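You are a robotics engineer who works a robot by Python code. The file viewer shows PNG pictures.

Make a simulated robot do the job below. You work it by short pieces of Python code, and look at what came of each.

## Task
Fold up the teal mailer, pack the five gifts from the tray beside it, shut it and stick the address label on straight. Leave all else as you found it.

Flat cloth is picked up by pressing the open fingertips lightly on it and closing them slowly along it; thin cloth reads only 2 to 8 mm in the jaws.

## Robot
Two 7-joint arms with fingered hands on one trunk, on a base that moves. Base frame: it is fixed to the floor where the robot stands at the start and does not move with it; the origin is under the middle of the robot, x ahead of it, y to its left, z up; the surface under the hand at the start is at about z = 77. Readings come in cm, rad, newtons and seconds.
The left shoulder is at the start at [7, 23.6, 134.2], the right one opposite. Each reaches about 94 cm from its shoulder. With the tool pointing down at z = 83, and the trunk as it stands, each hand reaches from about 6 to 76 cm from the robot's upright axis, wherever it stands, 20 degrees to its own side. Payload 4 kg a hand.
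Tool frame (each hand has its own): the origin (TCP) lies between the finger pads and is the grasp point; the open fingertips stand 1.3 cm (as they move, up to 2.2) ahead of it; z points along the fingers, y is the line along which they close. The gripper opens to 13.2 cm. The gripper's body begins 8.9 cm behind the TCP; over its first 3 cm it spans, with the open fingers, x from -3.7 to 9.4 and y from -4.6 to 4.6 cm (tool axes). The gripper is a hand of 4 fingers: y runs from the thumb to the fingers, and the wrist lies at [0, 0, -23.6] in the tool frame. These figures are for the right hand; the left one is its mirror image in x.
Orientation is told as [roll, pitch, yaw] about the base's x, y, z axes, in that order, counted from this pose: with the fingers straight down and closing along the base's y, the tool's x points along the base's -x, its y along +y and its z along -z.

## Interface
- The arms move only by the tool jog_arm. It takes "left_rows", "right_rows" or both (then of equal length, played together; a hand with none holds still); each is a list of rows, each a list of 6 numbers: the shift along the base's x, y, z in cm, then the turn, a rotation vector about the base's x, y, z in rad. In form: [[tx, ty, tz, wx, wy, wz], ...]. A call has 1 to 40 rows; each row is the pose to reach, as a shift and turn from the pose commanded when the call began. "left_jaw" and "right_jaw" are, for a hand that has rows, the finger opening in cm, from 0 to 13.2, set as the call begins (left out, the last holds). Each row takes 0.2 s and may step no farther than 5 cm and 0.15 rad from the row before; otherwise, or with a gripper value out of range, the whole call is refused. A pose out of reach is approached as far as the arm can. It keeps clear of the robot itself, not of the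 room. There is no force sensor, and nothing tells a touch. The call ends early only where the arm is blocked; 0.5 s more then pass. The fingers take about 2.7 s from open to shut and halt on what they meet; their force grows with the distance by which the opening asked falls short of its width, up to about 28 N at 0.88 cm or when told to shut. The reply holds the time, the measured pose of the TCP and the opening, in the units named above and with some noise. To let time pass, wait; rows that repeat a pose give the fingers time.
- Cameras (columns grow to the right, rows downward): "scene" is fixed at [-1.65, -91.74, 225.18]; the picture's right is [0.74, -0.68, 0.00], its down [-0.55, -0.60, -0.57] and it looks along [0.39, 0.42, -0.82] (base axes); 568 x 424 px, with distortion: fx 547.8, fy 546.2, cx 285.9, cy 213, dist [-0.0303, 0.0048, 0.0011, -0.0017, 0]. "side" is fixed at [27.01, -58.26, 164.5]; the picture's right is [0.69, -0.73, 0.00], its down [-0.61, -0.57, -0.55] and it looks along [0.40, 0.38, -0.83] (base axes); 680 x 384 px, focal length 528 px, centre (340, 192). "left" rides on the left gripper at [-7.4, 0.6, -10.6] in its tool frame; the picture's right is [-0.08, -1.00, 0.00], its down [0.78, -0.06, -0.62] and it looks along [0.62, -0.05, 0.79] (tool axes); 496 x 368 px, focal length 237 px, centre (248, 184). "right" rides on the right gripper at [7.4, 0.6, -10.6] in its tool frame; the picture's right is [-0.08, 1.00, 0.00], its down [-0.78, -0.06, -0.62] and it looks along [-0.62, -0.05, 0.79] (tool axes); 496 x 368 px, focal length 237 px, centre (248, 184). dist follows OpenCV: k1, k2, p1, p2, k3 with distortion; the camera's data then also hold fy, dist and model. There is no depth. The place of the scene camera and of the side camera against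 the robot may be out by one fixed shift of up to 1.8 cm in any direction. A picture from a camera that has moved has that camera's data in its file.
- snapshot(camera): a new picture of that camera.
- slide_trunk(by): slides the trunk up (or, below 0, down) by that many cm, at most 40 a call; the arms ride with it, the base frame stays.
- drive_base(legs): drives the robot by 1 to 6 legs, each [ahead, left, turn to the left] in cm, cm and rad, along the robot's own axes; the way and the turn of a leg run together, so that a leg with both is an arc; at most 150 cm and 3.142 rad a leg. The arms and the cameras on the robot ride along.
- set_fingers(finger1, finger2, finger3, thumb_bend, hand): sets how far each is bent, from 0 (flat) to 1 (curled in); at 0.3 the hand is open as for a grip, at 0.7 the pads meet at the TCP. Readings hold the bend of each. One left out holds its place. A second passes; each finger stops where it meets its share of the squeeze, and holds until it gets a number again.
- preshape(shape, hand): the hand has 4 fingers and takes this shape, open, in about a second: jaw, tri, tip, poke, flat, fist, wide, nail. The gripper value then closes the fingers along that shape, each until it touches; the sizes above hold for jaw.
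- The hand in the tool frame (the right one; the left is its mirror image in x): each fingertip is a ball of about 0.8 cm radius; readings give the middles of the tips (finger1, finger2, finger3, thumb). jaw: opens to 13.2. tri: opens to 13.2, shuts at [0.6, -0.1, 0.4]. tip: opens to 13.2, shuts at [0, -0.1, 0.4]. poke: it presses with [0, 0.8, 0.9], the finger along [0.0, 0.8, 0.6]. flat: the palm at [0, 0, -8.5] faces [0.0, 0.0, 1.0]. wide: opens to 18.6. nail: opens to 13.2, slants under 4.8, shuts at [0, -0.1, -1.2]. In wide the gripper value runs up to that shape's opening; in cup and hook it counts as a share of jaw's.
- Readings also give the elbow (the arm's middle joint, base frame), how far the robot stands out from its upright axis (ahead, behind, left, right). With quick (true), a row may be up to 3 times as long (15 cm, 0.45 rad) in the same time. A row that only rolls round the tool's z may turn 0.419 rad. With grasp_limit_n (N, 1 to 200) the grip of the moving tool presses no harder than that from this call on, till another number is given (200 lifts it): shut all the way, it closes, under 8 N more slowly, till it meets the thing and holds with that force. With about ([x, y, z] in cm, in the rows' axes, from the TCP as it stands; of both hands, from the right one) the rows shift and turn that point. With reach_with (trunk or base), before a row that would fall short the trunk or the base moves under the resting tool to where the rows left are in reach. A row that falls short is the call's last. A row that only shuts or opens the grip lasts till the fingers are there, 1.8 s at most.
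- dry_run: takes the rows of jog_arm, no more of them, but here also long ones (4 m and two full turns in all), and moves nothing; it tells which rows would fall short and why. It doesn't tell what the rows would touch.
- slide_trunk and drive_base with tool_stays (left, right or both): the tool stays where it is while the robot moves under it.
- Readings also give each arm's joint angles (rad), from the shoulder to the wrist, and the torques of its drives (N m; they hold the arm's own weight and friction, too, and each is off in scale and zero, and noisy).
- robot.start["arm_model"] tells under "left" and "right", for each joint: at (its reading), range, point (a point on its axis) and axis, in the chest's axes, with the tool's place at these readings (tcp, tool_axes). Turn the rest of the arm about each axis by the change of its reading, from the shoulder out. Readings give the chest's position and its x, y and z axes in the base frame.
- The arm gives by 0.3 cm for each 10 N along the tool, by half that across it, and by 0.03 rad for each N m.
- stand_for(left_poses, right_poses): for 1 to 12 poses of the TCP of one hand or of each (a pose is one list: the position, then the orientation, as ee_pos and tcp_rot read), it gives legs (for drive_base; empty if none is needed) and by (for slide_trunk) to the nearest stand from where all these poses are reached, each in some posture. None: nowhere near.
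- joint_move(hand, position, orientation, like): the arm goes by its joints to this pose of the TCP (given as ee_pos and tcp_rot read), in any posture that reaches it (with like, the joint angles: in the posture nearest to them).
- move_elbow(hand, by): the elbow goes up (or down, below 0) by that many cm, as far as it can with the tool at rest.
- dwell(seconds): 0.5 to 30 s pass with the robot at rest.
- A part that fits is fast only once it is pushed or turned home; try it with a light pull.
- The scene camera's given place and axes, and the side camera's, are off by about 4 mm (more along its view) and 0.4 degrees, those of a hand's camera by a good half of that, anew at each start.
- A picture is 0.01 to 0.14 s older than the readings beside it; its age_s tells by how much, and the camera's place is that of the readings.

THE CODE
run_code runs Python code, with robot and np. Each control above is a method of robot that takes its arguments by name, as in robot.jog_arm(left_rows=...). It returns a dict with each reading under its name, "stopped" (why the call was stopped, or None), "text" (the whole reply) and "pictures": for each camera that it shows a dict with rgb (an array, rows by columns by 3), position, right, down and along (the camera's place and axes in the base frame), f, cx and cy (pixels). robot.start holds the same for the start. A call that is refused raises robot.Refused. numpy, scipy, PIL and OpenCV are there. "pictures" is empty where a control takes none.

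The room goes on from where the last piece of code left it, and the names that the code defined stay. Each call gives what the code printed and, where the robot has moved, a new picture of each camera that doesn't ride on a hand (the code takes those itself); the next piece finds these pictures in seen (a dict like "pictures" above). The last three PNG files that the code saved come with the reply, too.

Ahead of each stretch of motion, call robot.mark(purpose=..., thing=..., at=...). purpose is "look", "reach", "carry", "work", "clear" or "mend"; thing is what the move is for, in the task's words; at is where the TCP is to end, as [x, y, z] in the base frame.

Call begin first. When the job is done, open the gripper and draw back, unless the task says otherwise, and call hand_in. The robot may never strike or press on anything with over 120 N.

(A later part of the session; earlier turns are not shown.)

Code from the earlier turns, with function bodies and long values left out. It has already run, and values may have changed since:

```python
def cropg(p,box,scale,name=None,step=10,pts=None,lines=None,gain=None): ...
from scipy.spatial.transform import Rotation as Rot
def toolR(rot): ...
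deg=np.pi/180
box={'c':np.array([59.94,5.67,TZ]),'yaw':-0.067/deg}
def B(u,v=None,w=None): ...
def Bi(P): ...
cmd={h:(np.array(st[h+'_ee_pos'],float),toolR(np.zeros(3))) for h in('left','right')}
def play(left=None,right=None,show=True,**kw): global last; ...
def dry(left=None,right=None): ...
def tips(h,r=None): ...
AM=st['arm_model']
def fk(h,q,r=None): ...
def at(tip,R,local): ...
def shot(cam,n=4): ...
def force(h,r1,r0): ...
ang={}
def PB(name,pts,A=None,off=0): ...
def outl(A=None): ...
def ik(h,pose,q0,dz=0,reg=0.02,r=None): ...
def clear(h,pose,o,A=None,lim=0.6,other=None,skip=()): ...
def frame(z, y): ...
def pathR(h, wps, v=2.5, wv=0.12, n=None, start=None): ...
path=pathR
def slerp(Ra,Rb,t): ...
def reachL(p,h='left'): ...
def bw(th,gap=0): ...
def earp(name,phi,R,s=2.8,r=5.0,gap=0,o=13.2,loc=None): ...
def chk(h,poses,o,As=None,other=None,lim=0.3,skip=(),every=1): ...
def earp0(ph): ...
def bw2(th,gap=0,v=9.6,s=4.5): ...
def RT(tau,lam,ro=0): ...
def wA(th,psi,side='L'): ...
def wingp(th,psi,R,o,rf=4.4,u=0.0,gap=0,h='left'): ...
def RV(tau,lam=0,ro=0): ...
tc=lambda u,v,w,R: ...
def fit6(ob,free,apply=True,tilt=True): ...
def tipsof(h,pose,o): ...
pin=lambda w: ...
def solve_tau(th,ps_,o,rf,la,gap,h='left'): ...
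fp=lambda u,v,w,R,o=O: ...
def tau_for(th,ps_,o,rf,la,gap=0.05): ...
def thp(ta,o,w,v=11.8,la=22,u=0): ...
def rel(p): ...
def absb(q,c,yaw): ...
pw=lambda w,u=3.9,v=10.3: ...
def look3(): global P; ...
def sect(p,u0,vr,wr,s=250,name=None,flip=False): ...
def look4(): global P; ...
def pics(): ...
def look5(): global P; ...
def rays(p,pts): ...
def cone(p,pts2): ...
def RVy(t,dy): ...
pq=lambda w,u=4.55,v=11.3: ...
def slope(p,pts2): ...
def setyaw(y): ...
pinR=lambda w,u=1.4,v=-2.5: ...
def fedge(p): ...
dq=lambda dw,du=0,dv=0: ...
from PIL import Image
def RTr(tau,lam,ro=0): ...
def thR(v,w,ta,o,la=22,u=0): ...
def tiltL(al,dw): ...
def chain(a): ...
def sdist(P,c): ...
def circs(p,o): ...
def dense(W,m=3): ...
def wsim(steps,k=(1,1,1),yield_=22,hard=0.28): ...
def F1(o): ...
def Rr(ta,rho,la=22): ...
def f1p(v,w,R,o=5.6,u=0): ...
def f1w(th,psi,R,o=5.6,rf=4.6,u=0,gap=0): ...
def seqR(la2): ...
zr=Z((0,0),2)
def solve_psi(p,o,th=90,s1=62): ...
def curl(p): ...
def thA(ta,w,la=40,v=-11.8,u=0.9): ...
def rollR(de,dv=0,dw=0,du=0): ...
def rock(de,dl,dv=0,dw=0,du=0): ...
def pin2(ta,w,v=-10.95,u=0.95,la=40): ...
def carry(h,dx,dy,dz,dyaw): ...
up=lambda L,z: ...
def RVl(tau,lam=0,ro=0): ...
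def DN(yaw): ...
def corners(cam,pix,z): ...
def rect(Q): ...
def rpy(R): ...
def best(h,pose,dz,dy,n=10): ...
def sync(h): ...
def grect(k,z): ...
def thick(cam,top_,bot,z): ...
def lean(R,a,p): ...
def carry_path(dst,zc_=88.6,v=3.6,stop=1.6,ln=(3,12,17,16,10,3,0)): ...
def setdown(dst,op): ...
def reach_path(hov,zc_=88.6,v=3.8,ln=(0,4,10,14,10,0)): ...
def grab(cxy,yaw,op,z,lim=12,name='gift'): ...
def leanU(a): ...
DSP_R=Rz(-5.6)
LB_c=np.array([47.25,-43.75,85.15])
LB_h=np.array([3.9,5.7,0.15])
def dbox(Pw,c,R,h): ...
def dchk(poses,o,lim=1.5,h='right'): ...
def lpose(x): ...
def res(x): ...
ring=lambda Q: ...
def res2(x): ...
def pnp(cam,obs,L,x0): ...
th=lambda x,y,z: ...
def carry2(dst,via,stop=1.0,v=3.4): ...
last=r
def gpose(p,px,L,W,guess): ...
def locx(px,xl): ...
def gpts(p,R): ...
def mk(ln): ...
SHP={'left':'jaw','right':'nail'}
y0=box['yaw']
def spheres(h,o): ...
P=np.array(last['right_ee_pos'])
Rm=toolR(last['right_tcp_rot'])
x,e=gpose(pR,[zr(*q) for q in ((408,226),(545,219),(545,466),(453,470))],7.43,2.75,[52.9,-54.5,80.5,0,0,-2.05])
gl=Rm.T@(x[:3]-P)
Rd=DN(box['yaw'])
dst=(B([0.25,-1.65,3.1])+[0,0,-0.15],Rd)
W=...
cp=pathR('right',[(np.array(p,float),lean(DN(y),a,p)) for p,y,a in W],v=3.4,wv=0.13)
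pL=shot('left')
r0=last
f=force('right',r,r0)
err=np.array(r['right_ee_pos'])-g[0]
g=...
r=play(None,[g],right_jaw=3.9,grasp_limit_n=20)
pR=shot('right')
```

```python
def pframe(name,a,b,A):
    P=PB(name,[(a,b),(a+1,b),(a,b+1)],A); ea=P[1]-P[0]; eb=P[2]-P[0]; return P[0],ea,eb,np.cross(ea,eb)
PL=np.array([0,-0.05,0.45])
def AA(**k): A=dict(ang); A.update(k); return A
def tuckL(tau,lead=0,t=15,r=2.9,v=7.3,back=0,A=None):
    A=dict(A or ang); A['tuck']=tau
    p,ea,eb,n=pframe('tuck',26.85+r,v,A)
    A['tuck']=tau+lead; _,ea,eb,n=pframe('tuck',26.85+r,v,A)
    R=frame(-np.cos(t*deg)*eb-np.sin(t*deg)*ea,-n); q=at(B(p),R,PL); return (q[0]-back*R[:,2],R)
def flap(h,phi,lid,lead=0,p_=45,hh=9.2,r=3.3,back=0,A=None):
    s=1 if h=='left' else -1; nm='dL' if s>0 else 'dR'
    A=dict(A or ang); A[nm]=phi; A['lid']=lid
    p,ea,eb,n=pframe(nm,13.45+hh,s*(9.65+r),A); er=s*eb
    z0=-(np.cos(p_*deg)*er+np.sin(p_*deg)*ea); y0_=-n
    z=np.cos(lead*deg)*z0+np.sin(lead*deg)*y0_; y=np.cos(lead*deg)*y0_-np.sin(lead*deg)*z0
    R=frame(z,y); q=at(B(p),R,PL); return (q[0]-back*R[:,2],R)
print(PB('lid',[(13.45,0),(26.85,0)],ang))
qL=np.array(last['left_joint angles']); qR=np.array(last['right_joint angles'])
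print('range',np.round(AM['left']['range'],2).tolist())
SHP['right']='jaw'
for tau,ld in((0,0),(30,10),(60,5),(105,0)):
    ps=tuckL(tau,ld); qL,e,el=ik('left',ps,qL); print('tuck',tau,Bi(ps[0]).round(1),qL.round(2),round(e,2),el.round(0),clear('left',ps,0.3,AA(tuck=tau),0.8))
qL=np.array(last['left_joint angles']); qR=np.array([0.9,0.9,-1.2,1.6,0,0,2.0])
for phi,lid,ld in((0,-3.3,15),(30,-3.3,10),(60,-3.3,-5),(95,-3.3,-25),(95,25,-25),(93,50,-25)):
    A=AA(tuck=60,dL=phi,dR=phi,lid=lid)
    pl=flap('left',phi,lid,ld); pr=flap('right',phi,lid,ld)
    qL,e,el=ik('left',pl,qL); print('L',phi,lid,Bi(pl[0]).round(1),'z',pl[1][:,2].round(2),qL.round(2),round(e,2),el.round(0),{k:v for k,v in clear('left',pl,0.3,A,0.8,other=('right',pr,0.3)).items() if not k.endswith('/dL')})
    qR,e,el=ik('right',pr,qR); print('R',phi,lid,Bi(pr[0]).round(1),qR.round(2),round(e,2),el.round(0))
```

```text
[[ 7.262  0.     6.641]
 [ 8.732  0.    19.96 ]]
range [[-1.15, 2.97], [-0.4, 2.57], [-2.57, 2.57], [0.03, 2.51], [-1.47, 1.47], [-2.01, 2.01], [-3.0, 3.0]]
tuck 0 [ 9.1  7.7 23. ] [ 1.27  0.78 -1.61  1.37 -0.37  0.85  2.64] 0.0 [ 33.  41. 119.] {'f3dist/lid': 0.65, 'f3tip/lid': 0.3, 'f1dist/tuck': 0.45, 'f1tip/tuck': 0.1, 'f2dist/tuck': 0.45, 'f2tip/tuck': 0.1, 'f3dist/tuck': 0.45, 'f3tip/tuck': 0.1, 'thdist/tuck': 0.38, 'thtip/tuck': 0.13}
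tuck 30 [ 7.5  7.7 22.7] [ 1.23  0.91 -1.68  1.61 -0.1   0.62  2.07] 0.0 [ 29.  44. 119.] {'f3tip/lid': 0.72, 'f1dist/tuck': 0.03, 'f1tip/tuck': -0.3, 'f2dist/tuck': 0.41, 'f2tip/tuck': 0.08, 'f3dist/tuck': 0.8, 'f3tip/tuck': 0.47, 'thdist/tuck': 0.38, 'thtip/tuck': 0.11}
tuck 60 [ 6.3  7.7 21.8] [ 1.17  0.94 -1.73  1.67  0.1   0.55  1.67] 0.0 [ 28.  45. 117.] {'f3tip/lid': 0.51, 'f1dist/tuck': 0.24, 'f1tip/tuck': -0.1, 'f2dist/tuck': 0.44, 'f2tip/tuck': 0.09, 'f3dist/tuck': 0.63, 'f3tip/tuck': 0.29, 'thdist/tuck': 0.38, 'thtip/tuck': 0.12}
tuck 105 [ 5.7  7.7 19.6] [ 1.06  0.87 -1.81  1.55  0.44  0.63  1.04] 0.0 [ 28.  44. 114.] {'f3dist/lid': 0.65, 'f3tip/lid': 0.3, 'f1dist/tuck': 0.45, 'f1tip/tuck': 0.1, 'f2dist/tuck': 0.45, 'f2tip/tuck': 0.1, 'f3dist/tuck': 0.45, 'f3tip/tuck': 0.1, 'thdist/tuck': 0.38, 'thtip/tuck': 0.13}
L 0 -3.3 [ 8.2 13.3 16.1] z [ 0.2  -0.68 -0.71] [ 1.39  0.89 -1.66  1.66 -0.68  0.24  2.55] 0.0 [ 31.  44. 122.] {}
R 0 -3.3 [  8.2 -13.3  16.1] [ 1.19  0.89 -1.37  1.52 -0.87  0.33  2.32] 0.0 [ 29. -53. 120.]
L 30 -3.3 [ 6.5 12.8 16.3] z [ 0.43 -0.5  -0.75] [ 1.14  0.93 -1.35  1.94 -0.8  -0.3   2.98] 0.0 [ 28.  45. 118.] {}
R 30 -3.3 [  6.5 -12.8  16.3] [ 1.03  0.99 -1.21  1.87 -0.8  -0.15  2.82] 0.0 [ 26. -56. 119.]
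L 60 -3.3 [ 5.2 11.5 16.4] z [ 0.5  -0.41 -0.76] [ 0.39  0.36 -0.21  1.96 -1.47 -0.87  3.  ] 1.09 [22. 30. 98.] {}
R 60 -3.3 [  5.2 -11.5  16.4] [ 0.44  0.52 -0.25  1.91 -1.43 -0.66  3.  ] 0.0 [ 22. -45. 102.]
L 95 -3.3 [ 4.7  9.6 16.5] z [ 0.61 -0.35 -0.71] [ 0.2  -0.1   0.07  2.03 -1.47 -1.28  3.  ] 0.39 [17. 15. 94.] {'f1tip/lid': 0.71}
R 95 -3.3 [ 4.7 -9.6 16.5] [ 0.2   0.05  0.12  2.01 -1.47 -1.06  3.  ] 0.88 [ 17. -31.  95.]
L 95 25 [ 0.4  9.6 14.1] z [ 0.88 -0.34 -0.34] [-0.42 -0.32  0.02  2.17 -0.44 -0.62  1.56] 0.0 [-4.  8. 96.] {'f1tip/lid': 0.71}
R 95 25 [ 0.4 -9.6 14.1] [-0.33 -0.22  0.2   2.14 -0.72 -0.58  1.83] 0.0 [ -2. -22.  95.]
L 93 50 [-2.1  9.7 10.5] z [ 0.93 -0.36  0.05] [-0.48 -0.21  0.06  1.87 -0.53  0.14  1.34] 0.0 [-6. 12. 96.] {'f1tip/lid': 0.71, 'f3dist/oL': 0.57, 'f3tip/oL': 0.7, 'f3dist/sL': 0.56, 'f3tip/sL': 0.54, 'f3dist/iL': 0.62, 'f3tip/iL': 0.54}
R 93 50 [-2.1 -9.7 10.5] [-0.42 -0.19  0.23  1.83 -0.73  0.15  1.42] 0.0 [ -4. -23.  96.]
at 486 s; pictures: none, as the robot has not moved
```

```python
def fpose(h,phi,lid,psi,t=25,hh=8.3,r=3.8,back=0,A=None,loc=None,out=0):
    s=1 if h=='left' else -1; nm='dL' if s>0 else 'dR'
    A=dict(A or ang); A[nm]=phi; A['lid']=lid
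    p,ea,eb,n=pframe(nm,13.45+hh,s*(9.65+r),A)
    R=(RVl if s>0 else RV)(t,psi); l=PL if loc is None else np.array(loc,float)*[-s,1,1]
    q=at(B(p-n*out),R,l); return (q[0]-back*R[:,2],R)
up=path('right',[tc(0.0,-1.7,6.0,lean(DN(y0),2,cmd['right'][0])),tc(-0.8,-2.2,10.8,lean(DN(y0),8,cmd['right'][0]))],n=6)
SHP['right']='nail'; chk('right',up,3.9,lim=0.9); SHP['right']='jaw'; chk('right',up[-1:],13.2,lim=1.5)
gR=fpose('right',0,-3.3,20,back=6.0)
pr=pathR('right',[tc(-2.0,-9,13.0,slerp(up[-1][1],gR[1],0.2)),tc(-1,-19,16.5,slerp(up[-1][1],gR[1],0.62)),tc(3.8,-21.5,17.8,slerp(up[-1][1],gR[1],0.93)),gR],v=3.0,wv=0.135,start=up[-1])
gL=tuckL(0,0,back=5.0)
pl=pathR('left',[tc(5.0,20.0,18,slerp(cmd['left'][1],gL[1],0.4)),tc(8.6,16.5,24.3,slerp(cmd['left'][1],gL[1],0.92)),gL],n=len(pr))
print(len(pr),len(pl),Bi(gR[0]),Bi(gL[0]))
oo=np.clip(13.2-np.arange(len(pr))*0.8,4,13.2)
chk('right',pr,oo,lim=1.0); chk('left',pl,4.0,lim=1.0,every=2)
dry([cmd['left']]*len(up)+pl,up+pr)
q=np.array(last['right_joint angles'])
for p in pr[::3]+[pr[-1]]:
    q,e,el=ik('right',p,q); print(np.round(q,2),round(e,2),np.round(el))
```

```text
0 [-0.  -1.8  3.5] {'f1tip/iL': 0.77, 'f3tip/iL': 0.77}
1 [-0.  -1.7  5.1] {'f1tip/sL': 0.79, 'f3tip/sL': 0.75, 'f1tip/iL': 0.68, 'f3tip/iL': 0.68}
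2 [-0.  -1.7  6.8] {}
3 [-0.3 -1.8  8.5] {}
4 [-0.6 -2.1 10.1] {}
5 [-0.8 -2.2 10.8] {}
0 [-0.8 -2.2 10.8] {}
19 19 [  6.22  -18.96   17.617] [ 9.255 12.564 24.239]
0 [-0.9 -2.7 11. ] {}
1 [-1.3 -4.2 11.4] {}
2 [-1.7 -6.3 12.1] {}
3 [-2.  -8.2 12.7] {}
4 [-2.  -9.9 13.3] {}
5 [ -2.  -11.7  13.9] {}
6 [ -1.9 -13.4  14.5] {}
7 [ -1.8 -15.   15. ] {}
8 [ -1.6 -16.4  15.5] {}
9 [ -1.4 -17.6  15.9] {}
10 [ -1.1 -18.6  16.3] {}
11 [ -0.8 -19.4  16.7] {}
12 [ -0.2 -20.   17. ] {}
13 [  0.6 -20.6  17.3] {}
14 [  1.7 -21.1  17.6] {}
15 [  2.9 -21.4  17.8] {}
16 [  4.3 -21.2  17.8] {}
17 [  5.7 -19.6  17.7] {}
18 [  6.2 -19.   17.6] {}
0 [ 3.4 19.5 10.3] {}
2 [ 3.6 19.8 12.4] {}
4 [ 4.1 20.  14.8] {}
6 [ 4.7 20.  17. ] {}
8 [ 5.5 19.9 19.2] {}
10 [ 6.7 19.  21.7] {}
12 [ 7.9 17.7 23.7] {}
14 [ 8.7 16.2 24.3] {}
16 [ 9.1 13.8 24.3] {}
18 [ 9.3 12.6 24.2] {}
right hand would fall short: row 8, 9, 10, 11, 12, 13, 14, 15, 16, 17, 18, 19, 20, 21, 22, 23, 24, 25 (row 8: joint 6 at its end (1 is at the shoulder); short by 0.6 cm and 0.035 rad; another posture of the arm reaches the last pose; with reach_with the robot looks for a place from which the rows are in reach)
left fingertips at the last pose, as now bent (base frame): [[63.9, 4.7, 103.2], [63.6, 5.3, 101.0], [63.2, 5.9, 98.9], [57.8, 5.3, 101.7]]
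right fingertips at the last pose, as now bent (base frame): [[68.5, -28.9, 97.2], [61.3, -27.5, 95.1], [68.0, -30.9, 93.1], [55.7, -25.8, 95.1]]
[ 0.29 -0.06 -0.45  1.83  0.24 -1.99 -1.33] 0.0 [ 19. -25.  96.]
[ 0.18 -0.26 -0.03  1.94  0.   -2.01 -1.23] 2.22 [ 16. -19.  96.]
[ 0.21 -0.4   0.28  1.97  0.01 -2.01 -1.18] 5.06 [ 17. -16.  97.]
[ 0.28 -0.4   0.42  1.95  0.24 -2.01 -1.14] 7.56 [ 19. -16.  98.]
[ 0.38 -0.4   0.54  1.89  0.43 -2.01 -1.01] 8.92 [ 21. -16.  99.]
[ 0.62 -0.4   0.83  1.67  0.44 -2.01 -0.81] 8.39 [ 28. -17. 102.]
[ 0.78 -0.4   1.05  1.49  0.41 -2.01 -0.66] 6.04 [ 31. -17. 106.]
[ 0.78 -0.4   1.05  1.49  0.41 -2.01 -0.66] 6.04 [ 31. -17. 106.]
at 486 s; pictures: scene, side
```

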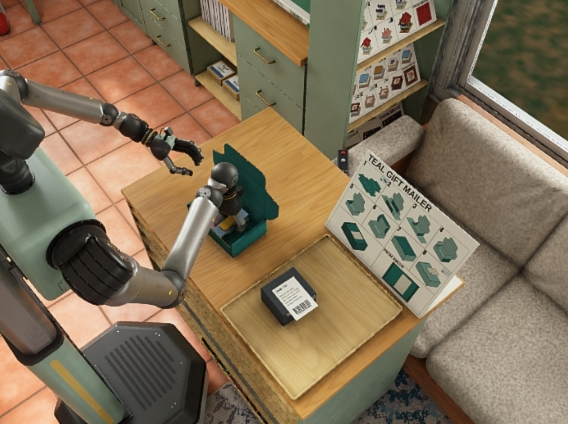

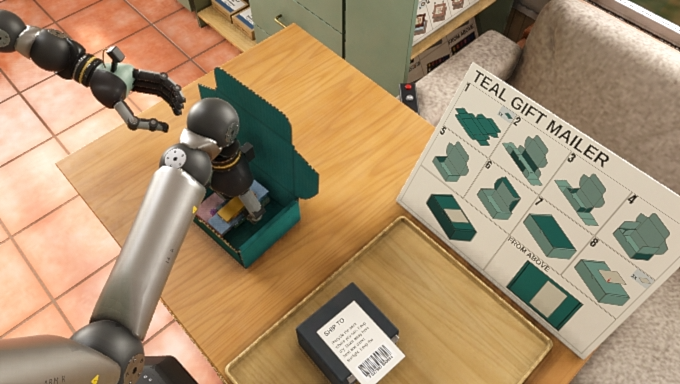

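```python
def swivel(h,pose,dz=0,n=30):
    lo,hi=np.array(AM[h]['range']).T; rng=np.random.default_rng(1); out=[]
    for i in range(n):
        q0=np.array([rng.uniform(0,1.3),rng.uniform(-0.3,1.3),rng.uniform(-1.8,1),1.5,rng.uniform(-1.3,1.3),rng.uniform(-2,1),rng.uniform(-2.5,2.5)])
        q,e,el=ik(h,pose,q0,dz)
        if e<0.2: out.append((el[2],q,el))
    out.sort(key=lambda a:a[0]); lastz=-9
    for z,q,el in out:
        if z-lastz>2.5: print('   ',np.round(q,2),np.round(el)); lastz=z
    if not out: print('    none')
for nm,p in (('gR',gR),('pinch65',fpose('right',65,-3.3,40)),('push end',fpose('right',95,50,0)),('hold',tc(0,-9.5,3.3,RV(22)))):
    print(nm); swivel('right',p)
```

```text
gR
    [ 0.45  0.61 -0.05  1.36 -1.47  0.13  1.91] [ 22. -48. 104.]
    [ 0.51  0.85 -0.42  1.45 -1.13  0.38  2.07] [ 21. -53. 109.]
    [ 0.61  0.98 -0.7   1.5  -0.9   0.5   2.2 ] [ 21. -56. 113.]
    [ 0.94  1.11 -1.28  1.56 -0.49  0.62  2.43] [ 22. -58. 119.]
pinch65
    [ 0.15  0.09  0.37  1.8  -1.47 -0.47  2.02] [ 15. -33.  95.]
    [ 0.08  0.46  0.    1.86 -1.06 -0.23  2.18] [ 12. -44.  98.]
    [ 0.12  0.71 -0.25  1.89 -0.79 -0.12  2.3 ] [ 13. -50. 102.]
    [ 0.16  0.81 -0.38  1.9  -0.66 -0.08  2.36] [ 14. -53. 105.]
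    [ 0.32  0.98 -0.69  1.92 -0.43 -0.03  2.48] [ 16. -56. 110.]
    [ 0.63  1.1  -1.14  1.93 -0.19  0.    2.6 ] [ 18. -58. 115.]
push end
    [ 0.5   0.58 -0.4   1.27 -1.47  0.26  1.66] [ 23. -46. 104.]
    [ 0.59  0.73 -0.72  1.35 -1.21  0.47  1.79] [ 24. -50. 107.]
    [ 0.71  0.82 -0.99  1.41 -0.99  0.59  1.91] [ 25. -52. 110.]
    [ 0.95  0.91 -1.45  1.47 -0.61  0.71  2.13] [ 26. -54. 115.]
hold
    [ 0.62  0.48 -0.55  0.83 -1.47  0.35  1.35] [ 27. -43. 104.]
    [ 0.72  0.64 -1.02  1.03 -1.09  0.68  1.64] [ 27. -47. 107.]
    [ 1.02  0.77 -1.77  1.22 -0.25  0.9   2.24] [ 29. -50. 114.]
at 486 s; pictures: none, as the robot has not moved
```

```python
def jblend(h,q0,q1,pos,ss):
    return [(B(p),fk(h,q0+(q1-q0)*s,last)[1]) for p,s in zip(pos,ss)]
qa,e,_=ik('right',up[-1],np.array(last['right_joint angles'])); qb,e2,_=ik('right',gR,np.array([0.55,0.9,-0.55,1.47,-1.0,0.43,2.12]))
W=jblend('right',qa,qb,[(-2.0,-6,13.0),(-2.5,-12,15.5),(-1.5,-18,17),(2.5,-21.3,17.8)],[0.2,0.4,0.6,0.82])
for p,R in W: print(R[:,2].round(2),R[:,1].round(2))
pr=pathR('right',W+[gR],v=3.0,wv=0.14,start=up[-1]); print(len(pr))
pl=pathR('left',[tc(5.0,20.0,18,slerp(cmd['left'][1],gL[1],0.4)),tc(8.6,16.5,24.3,slerp(cmd['left'][1],gL[1],0.92)),gL],n=len(pr))
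oo=np.clip(13.2-np.arange(len(pr))*0.8,4,13.2)
chk('right',pr,oo,lim=1.5)
dry([cmd['left']]*len(up)+pl,up+pr)
q=qa
for p in pr[::2]+[pr[-1]]:
    q,e,el=ik('right',p,q); print(np.round(q,2),round(e,2),np.round(el))
```

```text
[ 0.55 -0.02 -0.84] [0.34 0.92 0.19]
[ 0.77  0.13 -0.63] [0.38 0.7  0.6 ]
[ 0.75  0.41 -0.52] [0.41 0.31 0.85]
[ 0.53  0.7  -0.48] [ 0.76 -0.13  0.64]
26
0 [-0.9 -2.3 10.9] {}
1 [-1.1 -2.6 11.1] {}
2 [-1.4 -3.3 11.6] {}
3 [-1.6 -4.1 12. ] {}
4 [-1.8 -5.1 12.5] {}
5 [-2.  -6.1 13.1] {}
6 [-2.2 -7.5 13.7] {}
7 [-2.3 -9.1 14.4] {}
8 [ -2.5 -10.8  15.1] {}
9 [ -2.5 -12.4  15.6] {}
10 [ -2.4 -14.1  16.1] {}
11 [ -2.1 -15.8  16.5] {}
12 [ -1.8 -17.2  16.8] {}
13 [ -1.4 -18.2  17.1] {}
14 [ -0.8 -19.1  17.3] {}
15 [ -0.1 -19.9  17.5] {}
16 [  0.7 -20.6  17.6] {}
17 [  1.5 -21.   17.7] {}
18 [  2.3 -21.3  17.8] {}
19 [  3.  -21.3  17.8] {}
20 [  3.7 -21.1  17.8] {}
21 [  4.3 -20.8  17.8] {}
22 [  5.  -20.4  17.7] {}
23 [  5.6 -19.7  17.7] {}
24 [  6.1 -19.2  17.6] {}
25 [  6.2 -19.   17.6] {}
every row is in reach
left fingertips at the last pose, as now bent (base frame): [[63.9, 4.7, 103.2], [63.6, 5.3, 101.0], [63.2, 5.9, 98.9], [57.8, 5.3, 101.7]]
right fingertips at the last pose, as now bent (base frame): [[68.5, -28.9, 97.2], [61.3, -27.5, 95.1], [68.0, -30.9, 93.1], [55.7, -25.8, 95.1]]
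[ 0.28 -0.04 -0.5   1.85  0.24 -1.96 -1.3 ] 0.0 [ 19. -26.  96.]
[ 0.24  0.11 -0.63  2.    0.29 -1.83 -1.05] 0.0 [ 17. -31.  95.]
[ 0.27  0.33 -0.81  2.12  0.33 -1.71 -0.7 ] 0.0 [ 18. -38.  97.]
[ 0.34  0.54 -0.98  2.22  0.37 -1.59 -0.37] 0.0 [ 19. -44. 100.]
[ 0.13  0.68 -0.85  2.33  0.45 -1.28 -0.28] 0.0 [ 12. -48. 101.]
[ 0.05  0.94 -0.67  2.36 -0.06 -0.97  0.5 ] 0.0 [ 10. -55. 107.]
[-0.02  1.16 -0.56  2.31 -0.14 -0.58  0.91] 0.0 [  9. -59. 113.]
[-0.02  1.25 -0.51  2.23 -0.2  -0.33  1.21] 0.0 [  9. -61. 116.]
[ 0.05  1.26 -0.46  2.09 -0.34 -0.07  1.49] 0.0 [ 10. -61. 117.]
[ 0.17  1.19 -0.46  1.93 -0.52  0.15  1.69] 0.0 [ 12. -60. 115.]
[ 0.3   1.11 -0.49  1.79 -0.69  0.29  1.85] 0.0 [ 14. -59. 114.]
[ 0.43  1.02 -0.53  1.64 -0.85  0.39  2.  ] 0.0 [ 17. -57. 112.]
[ 0.54  0.94 -0.57  1.5  -0.98  0.45  2.12] 0.0 [ 20. -55. 111.]
[ 0.56  0.93 -0.58  1.48 -1.    0.46  2.14] 0.0 [ 21. -55. 111.]
at 486 s; pictures: scene, side
```

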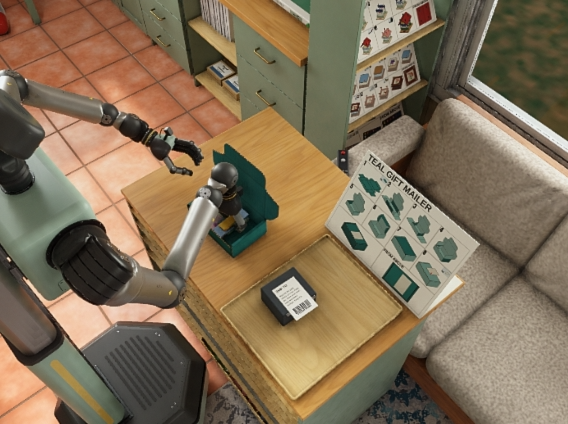

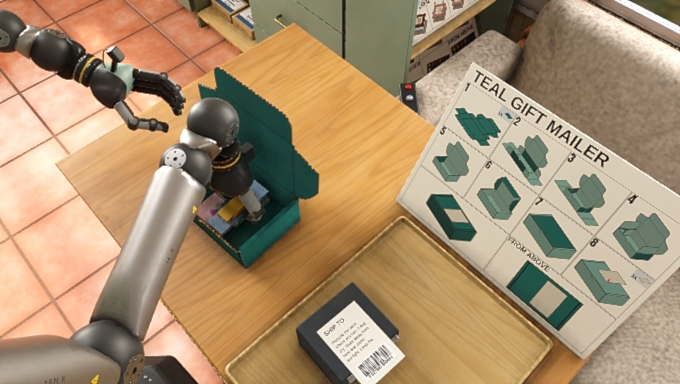

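```python
r=play(None,up,show=False)
if not r['stopped']:
    Rin=shot('right')
    r=robot.preshape(shape='jaw',hand='right'); last=r
    robot.mark(purpose='reach',thing="tuck flap of the mailer's lid",at=[float(v) for v in tuckL(0)[0]])
    r=play(pl,pr,right_jaw=4.0)
pL=shot('left'); pR=shot('right'); pS=shot('side'); pC=shot('scene')
Image.fromarray(cropg(pL,(0,0,496,368),2,None,step=None,lines=outl(ang))).save('a.png')
Image.fromarray(cropg(pR,(0,0,496,368),2,None,step=None,lines=outl(ang))).save('b.png')
Image.fromarray(cropg(Rin,(0,0,496,368),2,None,step=None,lines=outl(ang))).save('c.png')
```

```text
left pos [ 60.89   5.84 101.47] err [-0.01  0.08  0.13] roterr [ 0.001  0.001 -0.004] w 3.92 box [ 9.25 12.64 24.37]
   q [1.292, 0.874, -1.571, 1.386, -0.461, 0.93, 2.583] tau [20.63, 3.25, 9.36, 0.1, 1.63, 0.53, 0.11]
right pos [ 58.9  -25.78  94.71] err [ 0.18  0.05 -0.01] roterr [-0.003 -0.006  0.002] w 4.03 box [  6.4  -18.91  17.61]
   q [0.476, 0.831, -0.363, 1.478, -1.162, 0.353, 2.063] tau [15.77, 10.26, 9.34, 3.38, 1.04, 0.5, -0.06]
['clock: 494.9', "left joints allow a turn about the tool's z of: [6.283, -1.047]", "right joints allow a turn about the tool's z of: [1.047, -5.585]"]
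at 495 s; pictures: scene, side, a.png, b.png, c.png
```

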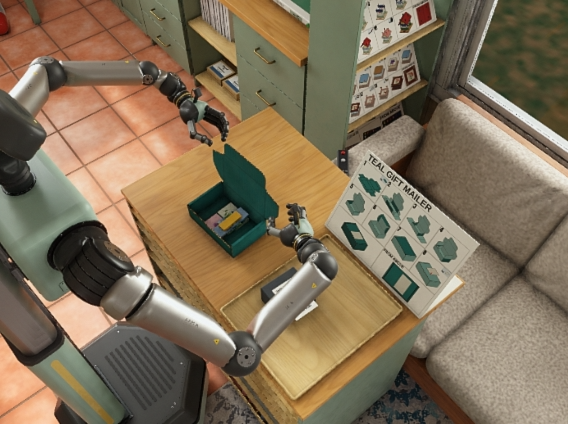

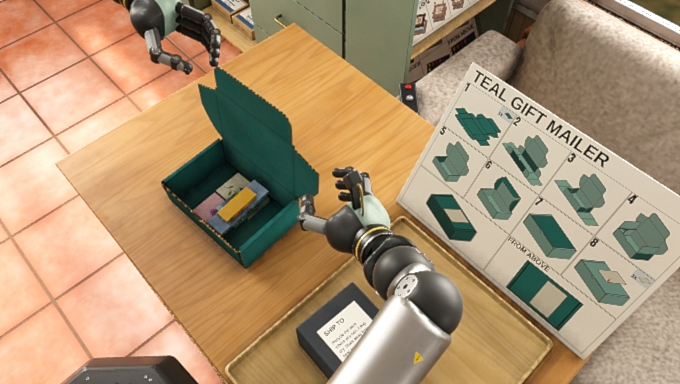

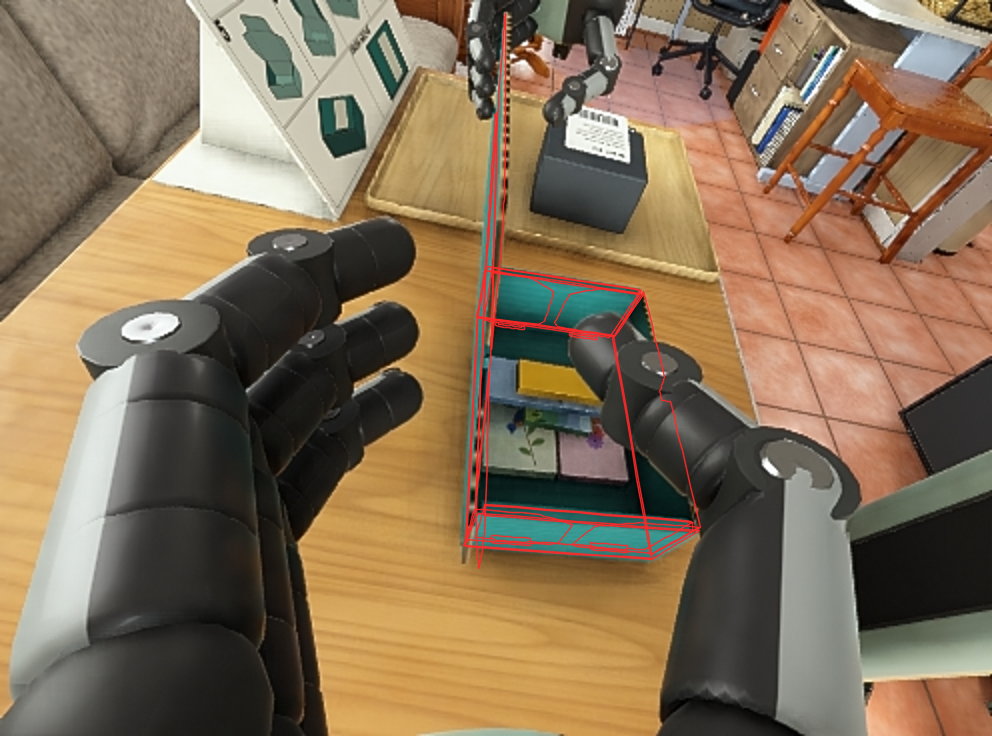

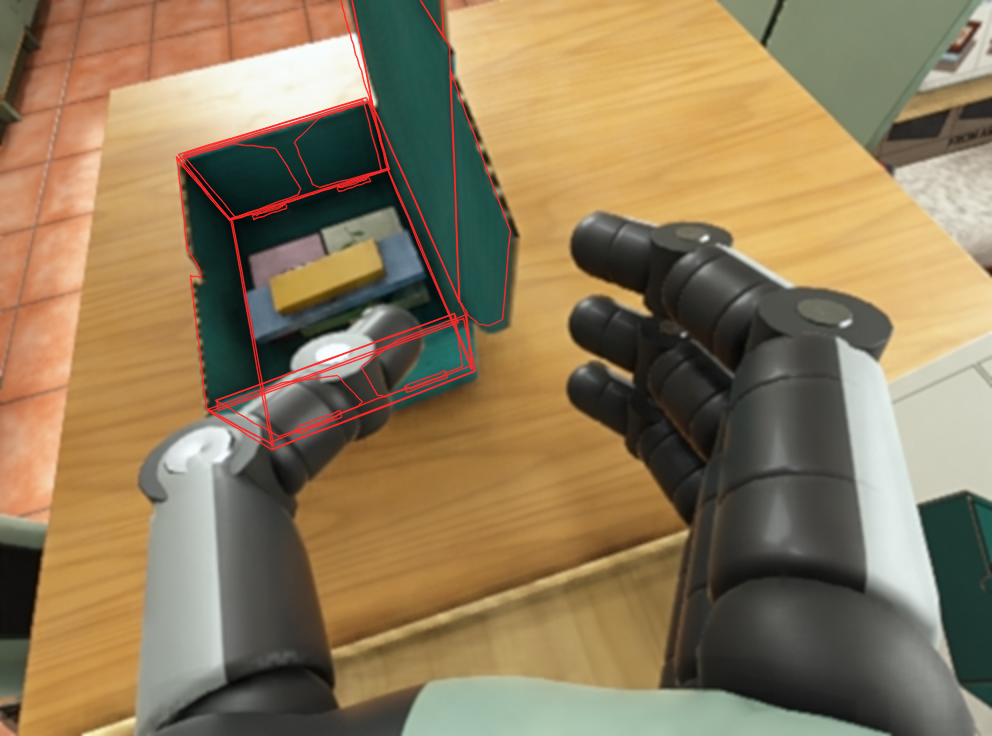

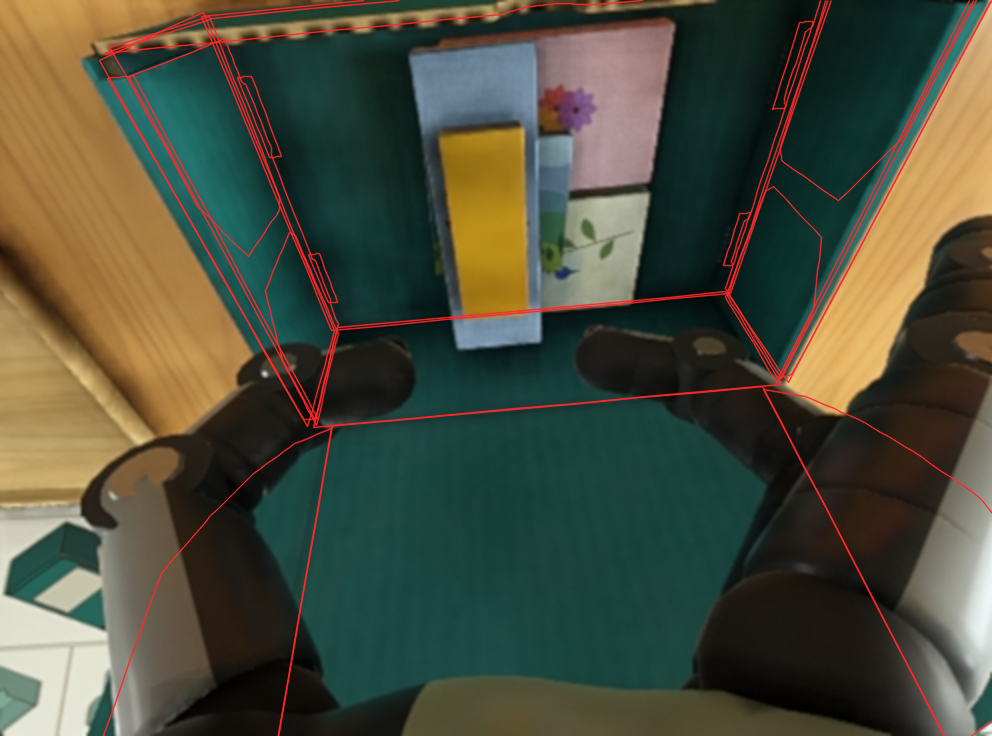

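```python
eL=np.array(last['left_ee_pos'])-cmd['left'][0]
def sub(p,e): return (p[0]-e,p[1])
g=sub(tuckL(0,0),eL)
r=play(path('left',[g],n=5),None,left_jaw=2.0,show=False)
r0=r
r=play([g],None,left_jaw=0,grasp_limit_n=22); print(r['left_width'],r['left_fingertips']); print(Bi(tips('left')).round(2),force('left',r,r0).round(1))
pL=shot('left'); pR=shot('right')
Image.fromarray(cropg(pL,(0,0,496,368),2,None,step=None,lines=outl(ang))).save('a.png')
q=np.array(last['left_joint angles'])
taus=[3,9,17,25,33,41,49,57,65,73,81,89,96,102,106]
tp=[sub(tuckL(t,np.interp(t,[0,9,60,106],[0,6,6,4])),eL) for t in taus]; dry(tp,None)
```

```text
left pos [ 60.96   0.76 100.  ] err [ 0.06 -0.09  0.08] roterr [ 0.001  0.001 -0.005] w 0.03 box [ 9.18  7.56 22.9 ]
   q [1.241, 0.794, -1.536, 1.396, -0.443, 0.834, 2.595] tau [21.15, 2.62, 9.81, 0.84, 1.87, 0.51, 0.15]
['clock: 497.7', "left joints allow a turn about the tool's z of: [6.283, -1.047]"]
0.03 [[-2.29, 0.71, 0.47], [0.05, 0.65, 0.48], [2.2, 0.82, 0.51], [-0.05, -0.88, 0.28]]
[[10.11  6.51 24.9 ]
 [ 9.81  7.11 22.66]
 [ 9.75  7.64 20.57]
 [ 8.3   7.28 22.97]] [ 0.1  0.6 -0.3]
every row is in reach
left fingertips at the last pose, as now bent (base frame): [[55.3, -0.4, 96.8], [57.4, 0.3, 97.3], [59.5, 0.9, 97.9], [57.8, 0.5, 95.8]]
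at 498 s; pictures: scene, side, a.png
```

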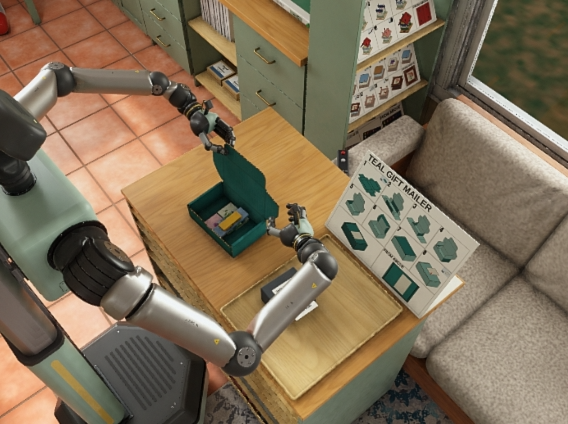

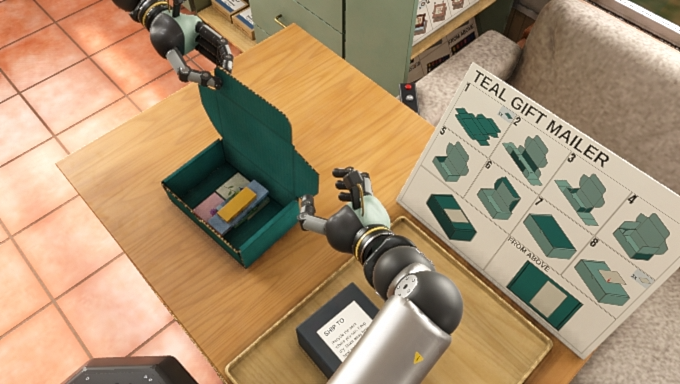

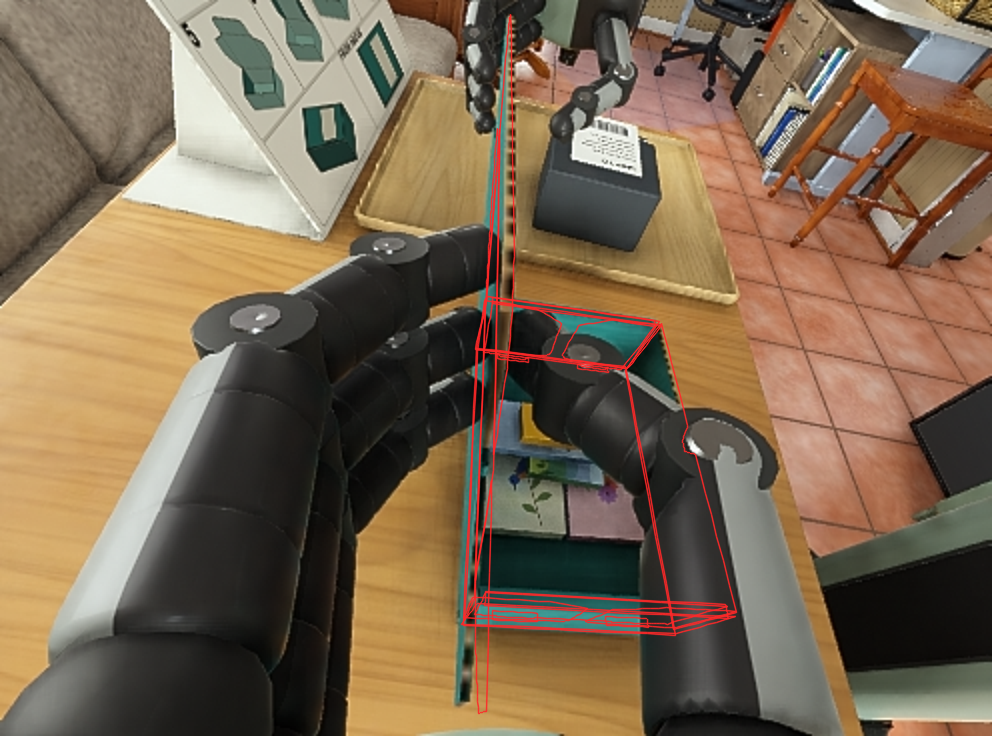

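```python
robot.mark(purpose='work',thing="tuck flap of the mailer's lid, fold it",at=[float(v) for v in tp[-1][0]])
r0=last
r=play(tp[:7],None); print(r['left_width'],r['left_fingertips'],force('left',r,r0).round(1))
A=AA(tuck=49)
pL=shot('left'); pR=shot('right'); pS=shot('side')
Image.fromarray(cropg(pL,(0,0,496,368),2,None,step=None,lines=outl(A))).save('a.png')
cropg(pS,(140,30,340,280),4,'b.png',lines=outl(A));
```

```text
Traceback (most recent call last):
  File "code312", line 3, in <module>
    r=play(tp[:7],None); print(r['left_width'],r['left_fingertips'],force('left',r,r0).round(1))
  File "code9", line 30, in play
    r=robot.jog_arm(**a,**kw); kw={k:v for k,v in kw.items() if not k.endswith('_jaw')}
Refused: row 2 steps farther than a row can; nothing moved
at 498 s; pictures: scene, side
```

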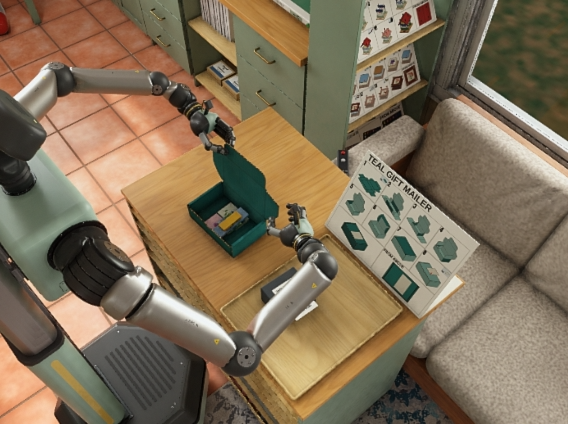

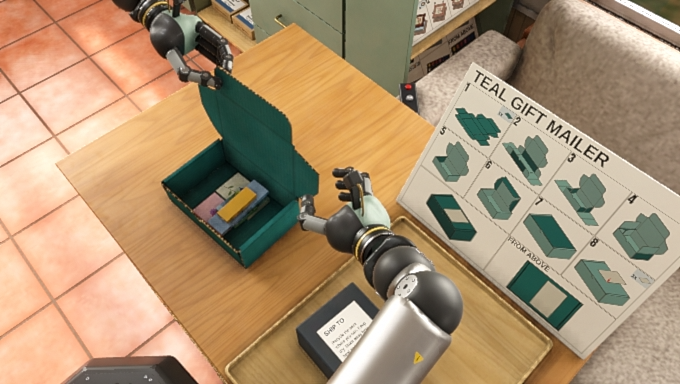

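```python
taus=[2,7,13,21,29,37,45,53,61,69,77,85,93,100,105]
tp=[sub(tuckL(t,np.interp(t,[0,13,60,106],[0,6,6,4])),eL) for t in taus]
r0=last
r=play(tp[:7],None); print(r['left_width'],r['left_fingertips'],force('left',r,r0).round(1))
A=AA(tuck=45)
pL=shot('left'); pR=shot('right'); pS=shot('side')
Image.fromarray(cropg(pL,(0,0,496,368),2,None,step=None,lines=outl(A))).save('a.png')
cropg(pS,(140,30,340,280),4,'b.png',lines=outl(A));
```

```text
Traceback (most recent call last):
  File "code313", line 4, in <module>
    r=play(tp[:7],None); print(r['left_width'],r['left_fingertips'],force('left',r,r0).round(1))
  File "code9", line 30, in play
    r=robot.jog_arm(**a,**kw); kw={k:v for k,v in kw.items() if not k.endswith('_jaw')}
Refused: row 3 steps farther than a row can; nothing moved
at 498 s; pictures: scene, side
```

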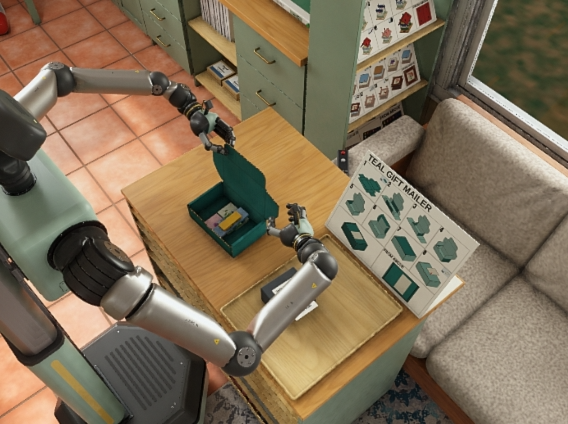

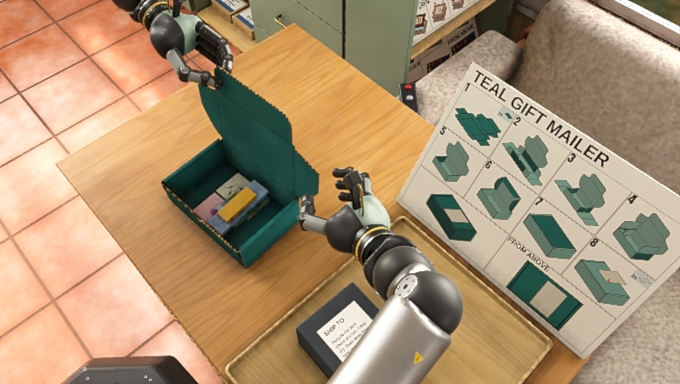

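```python
def steps(h,ps):
    al=[cmd[h]]+list(ps); return max(Rot.from_matrix(b[1]@a_[1].T).magnitude() for a_,b in zip(al[:-1],al[1:])),max(np.linalg.norm(b[0]-a_[0]) for a_,b in zip(al[:-1],al[1:]))
taus=[2,6.5,12,18,26,34,42,50,58,66,74,82,90,97,102,105]
tp=[sub(tuckL(t,np.interp(t,[0,18,60,106],[0,6,6,4])),eL) for t in taus]; print(steps('left',tp))
r0=last
r=play(tp[:7],None); print(r['left_width'],r['left_fingertips'],force('left',r,r0).round(1))
A=AA(tuck=42)
pL=shot('left'); pR=shot('right'); pS=shot('side')
Image.fromarray(cropg(pL,(0,0,496,368),2,None,step=None,lines=outl(A))).save('a.png')
cropg(pS,(140,30,340,280),4,'b.png',lines=outl(A));
```

```text
(0.13962634015955147, 0.42150912088991993)
left pos [58.62  0.73 99.64] err [-0.16 -0.07  0.24] roterr [-0.005 -0.001 -0.003] w 0.03 box [ 6.84  7.59 22.54]
   q [1.162, 0.942, -1.611, 1.662, -0.094, 0.578, 1.911] tau [17.24, 4.07, 8.89, -0.05, 1.7, -0.1, -0.25]
['clock: 499.6', "left joints allow a turn about the tool's z of: [5.236, -1.222]"]
0.03 [[-2.29, 0.95, 0.58], [0.05, 0.65, 0.48], [2.31, 0.32, 0.37], [0.11, -0.86, 0.29]] [-0.8 -1.1  3.1]
at 500 s; pictures: scene, side, a.png, b.png
```

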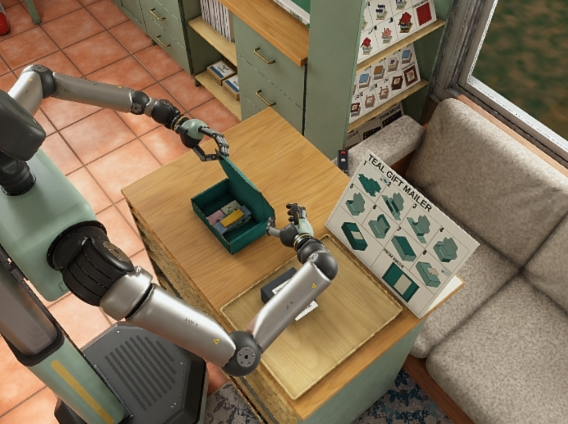

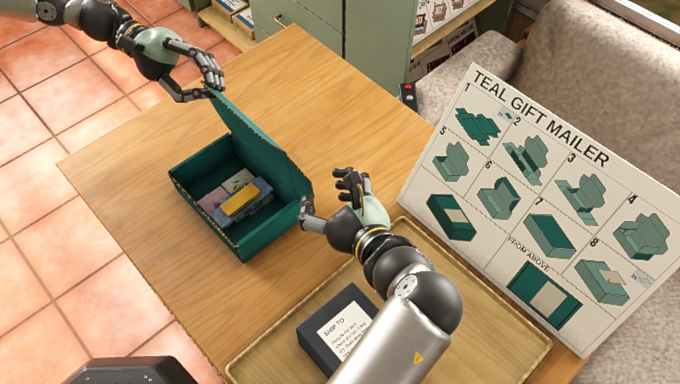

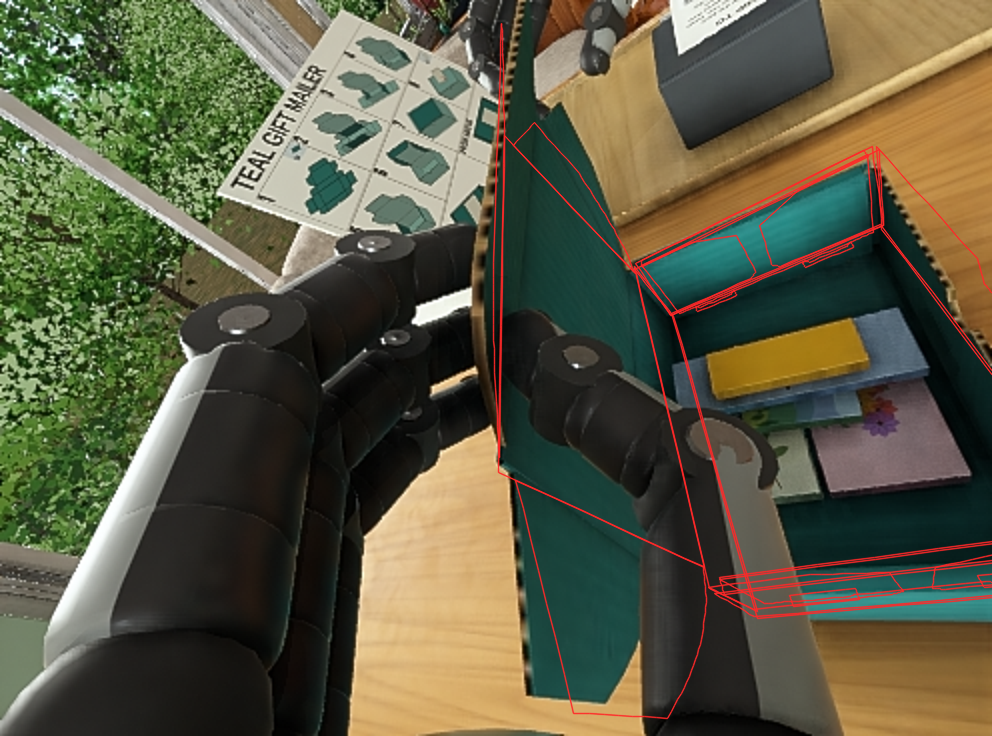

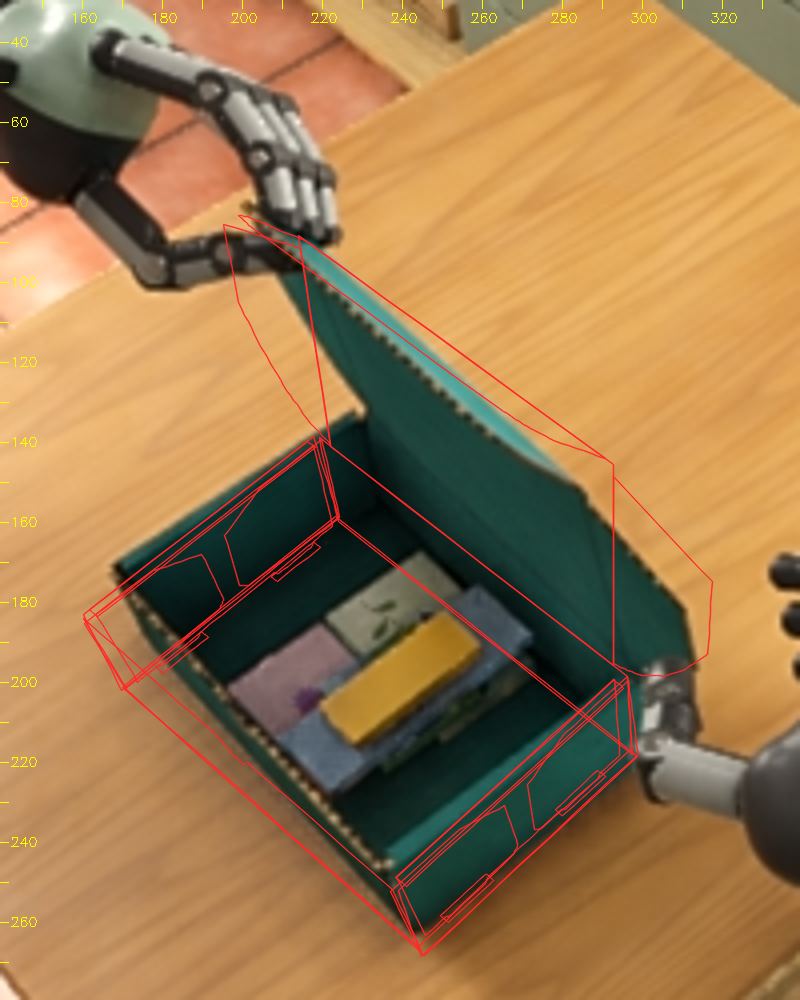

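```python
pC=shot('scene')
cropg(pS,(150,60,330,280),5,'a.png',gain=0.7)
Image.fromarray(cropg(pR,(0,0,496,368),2,None,step=None,lines=None,gain=0.8)).save('b.png')
cropg(pC,(175,130,295,270),8,'c.png',gain=0.7);
```

```text
at 500 s; pictures: a.png, b.png, c.png
```

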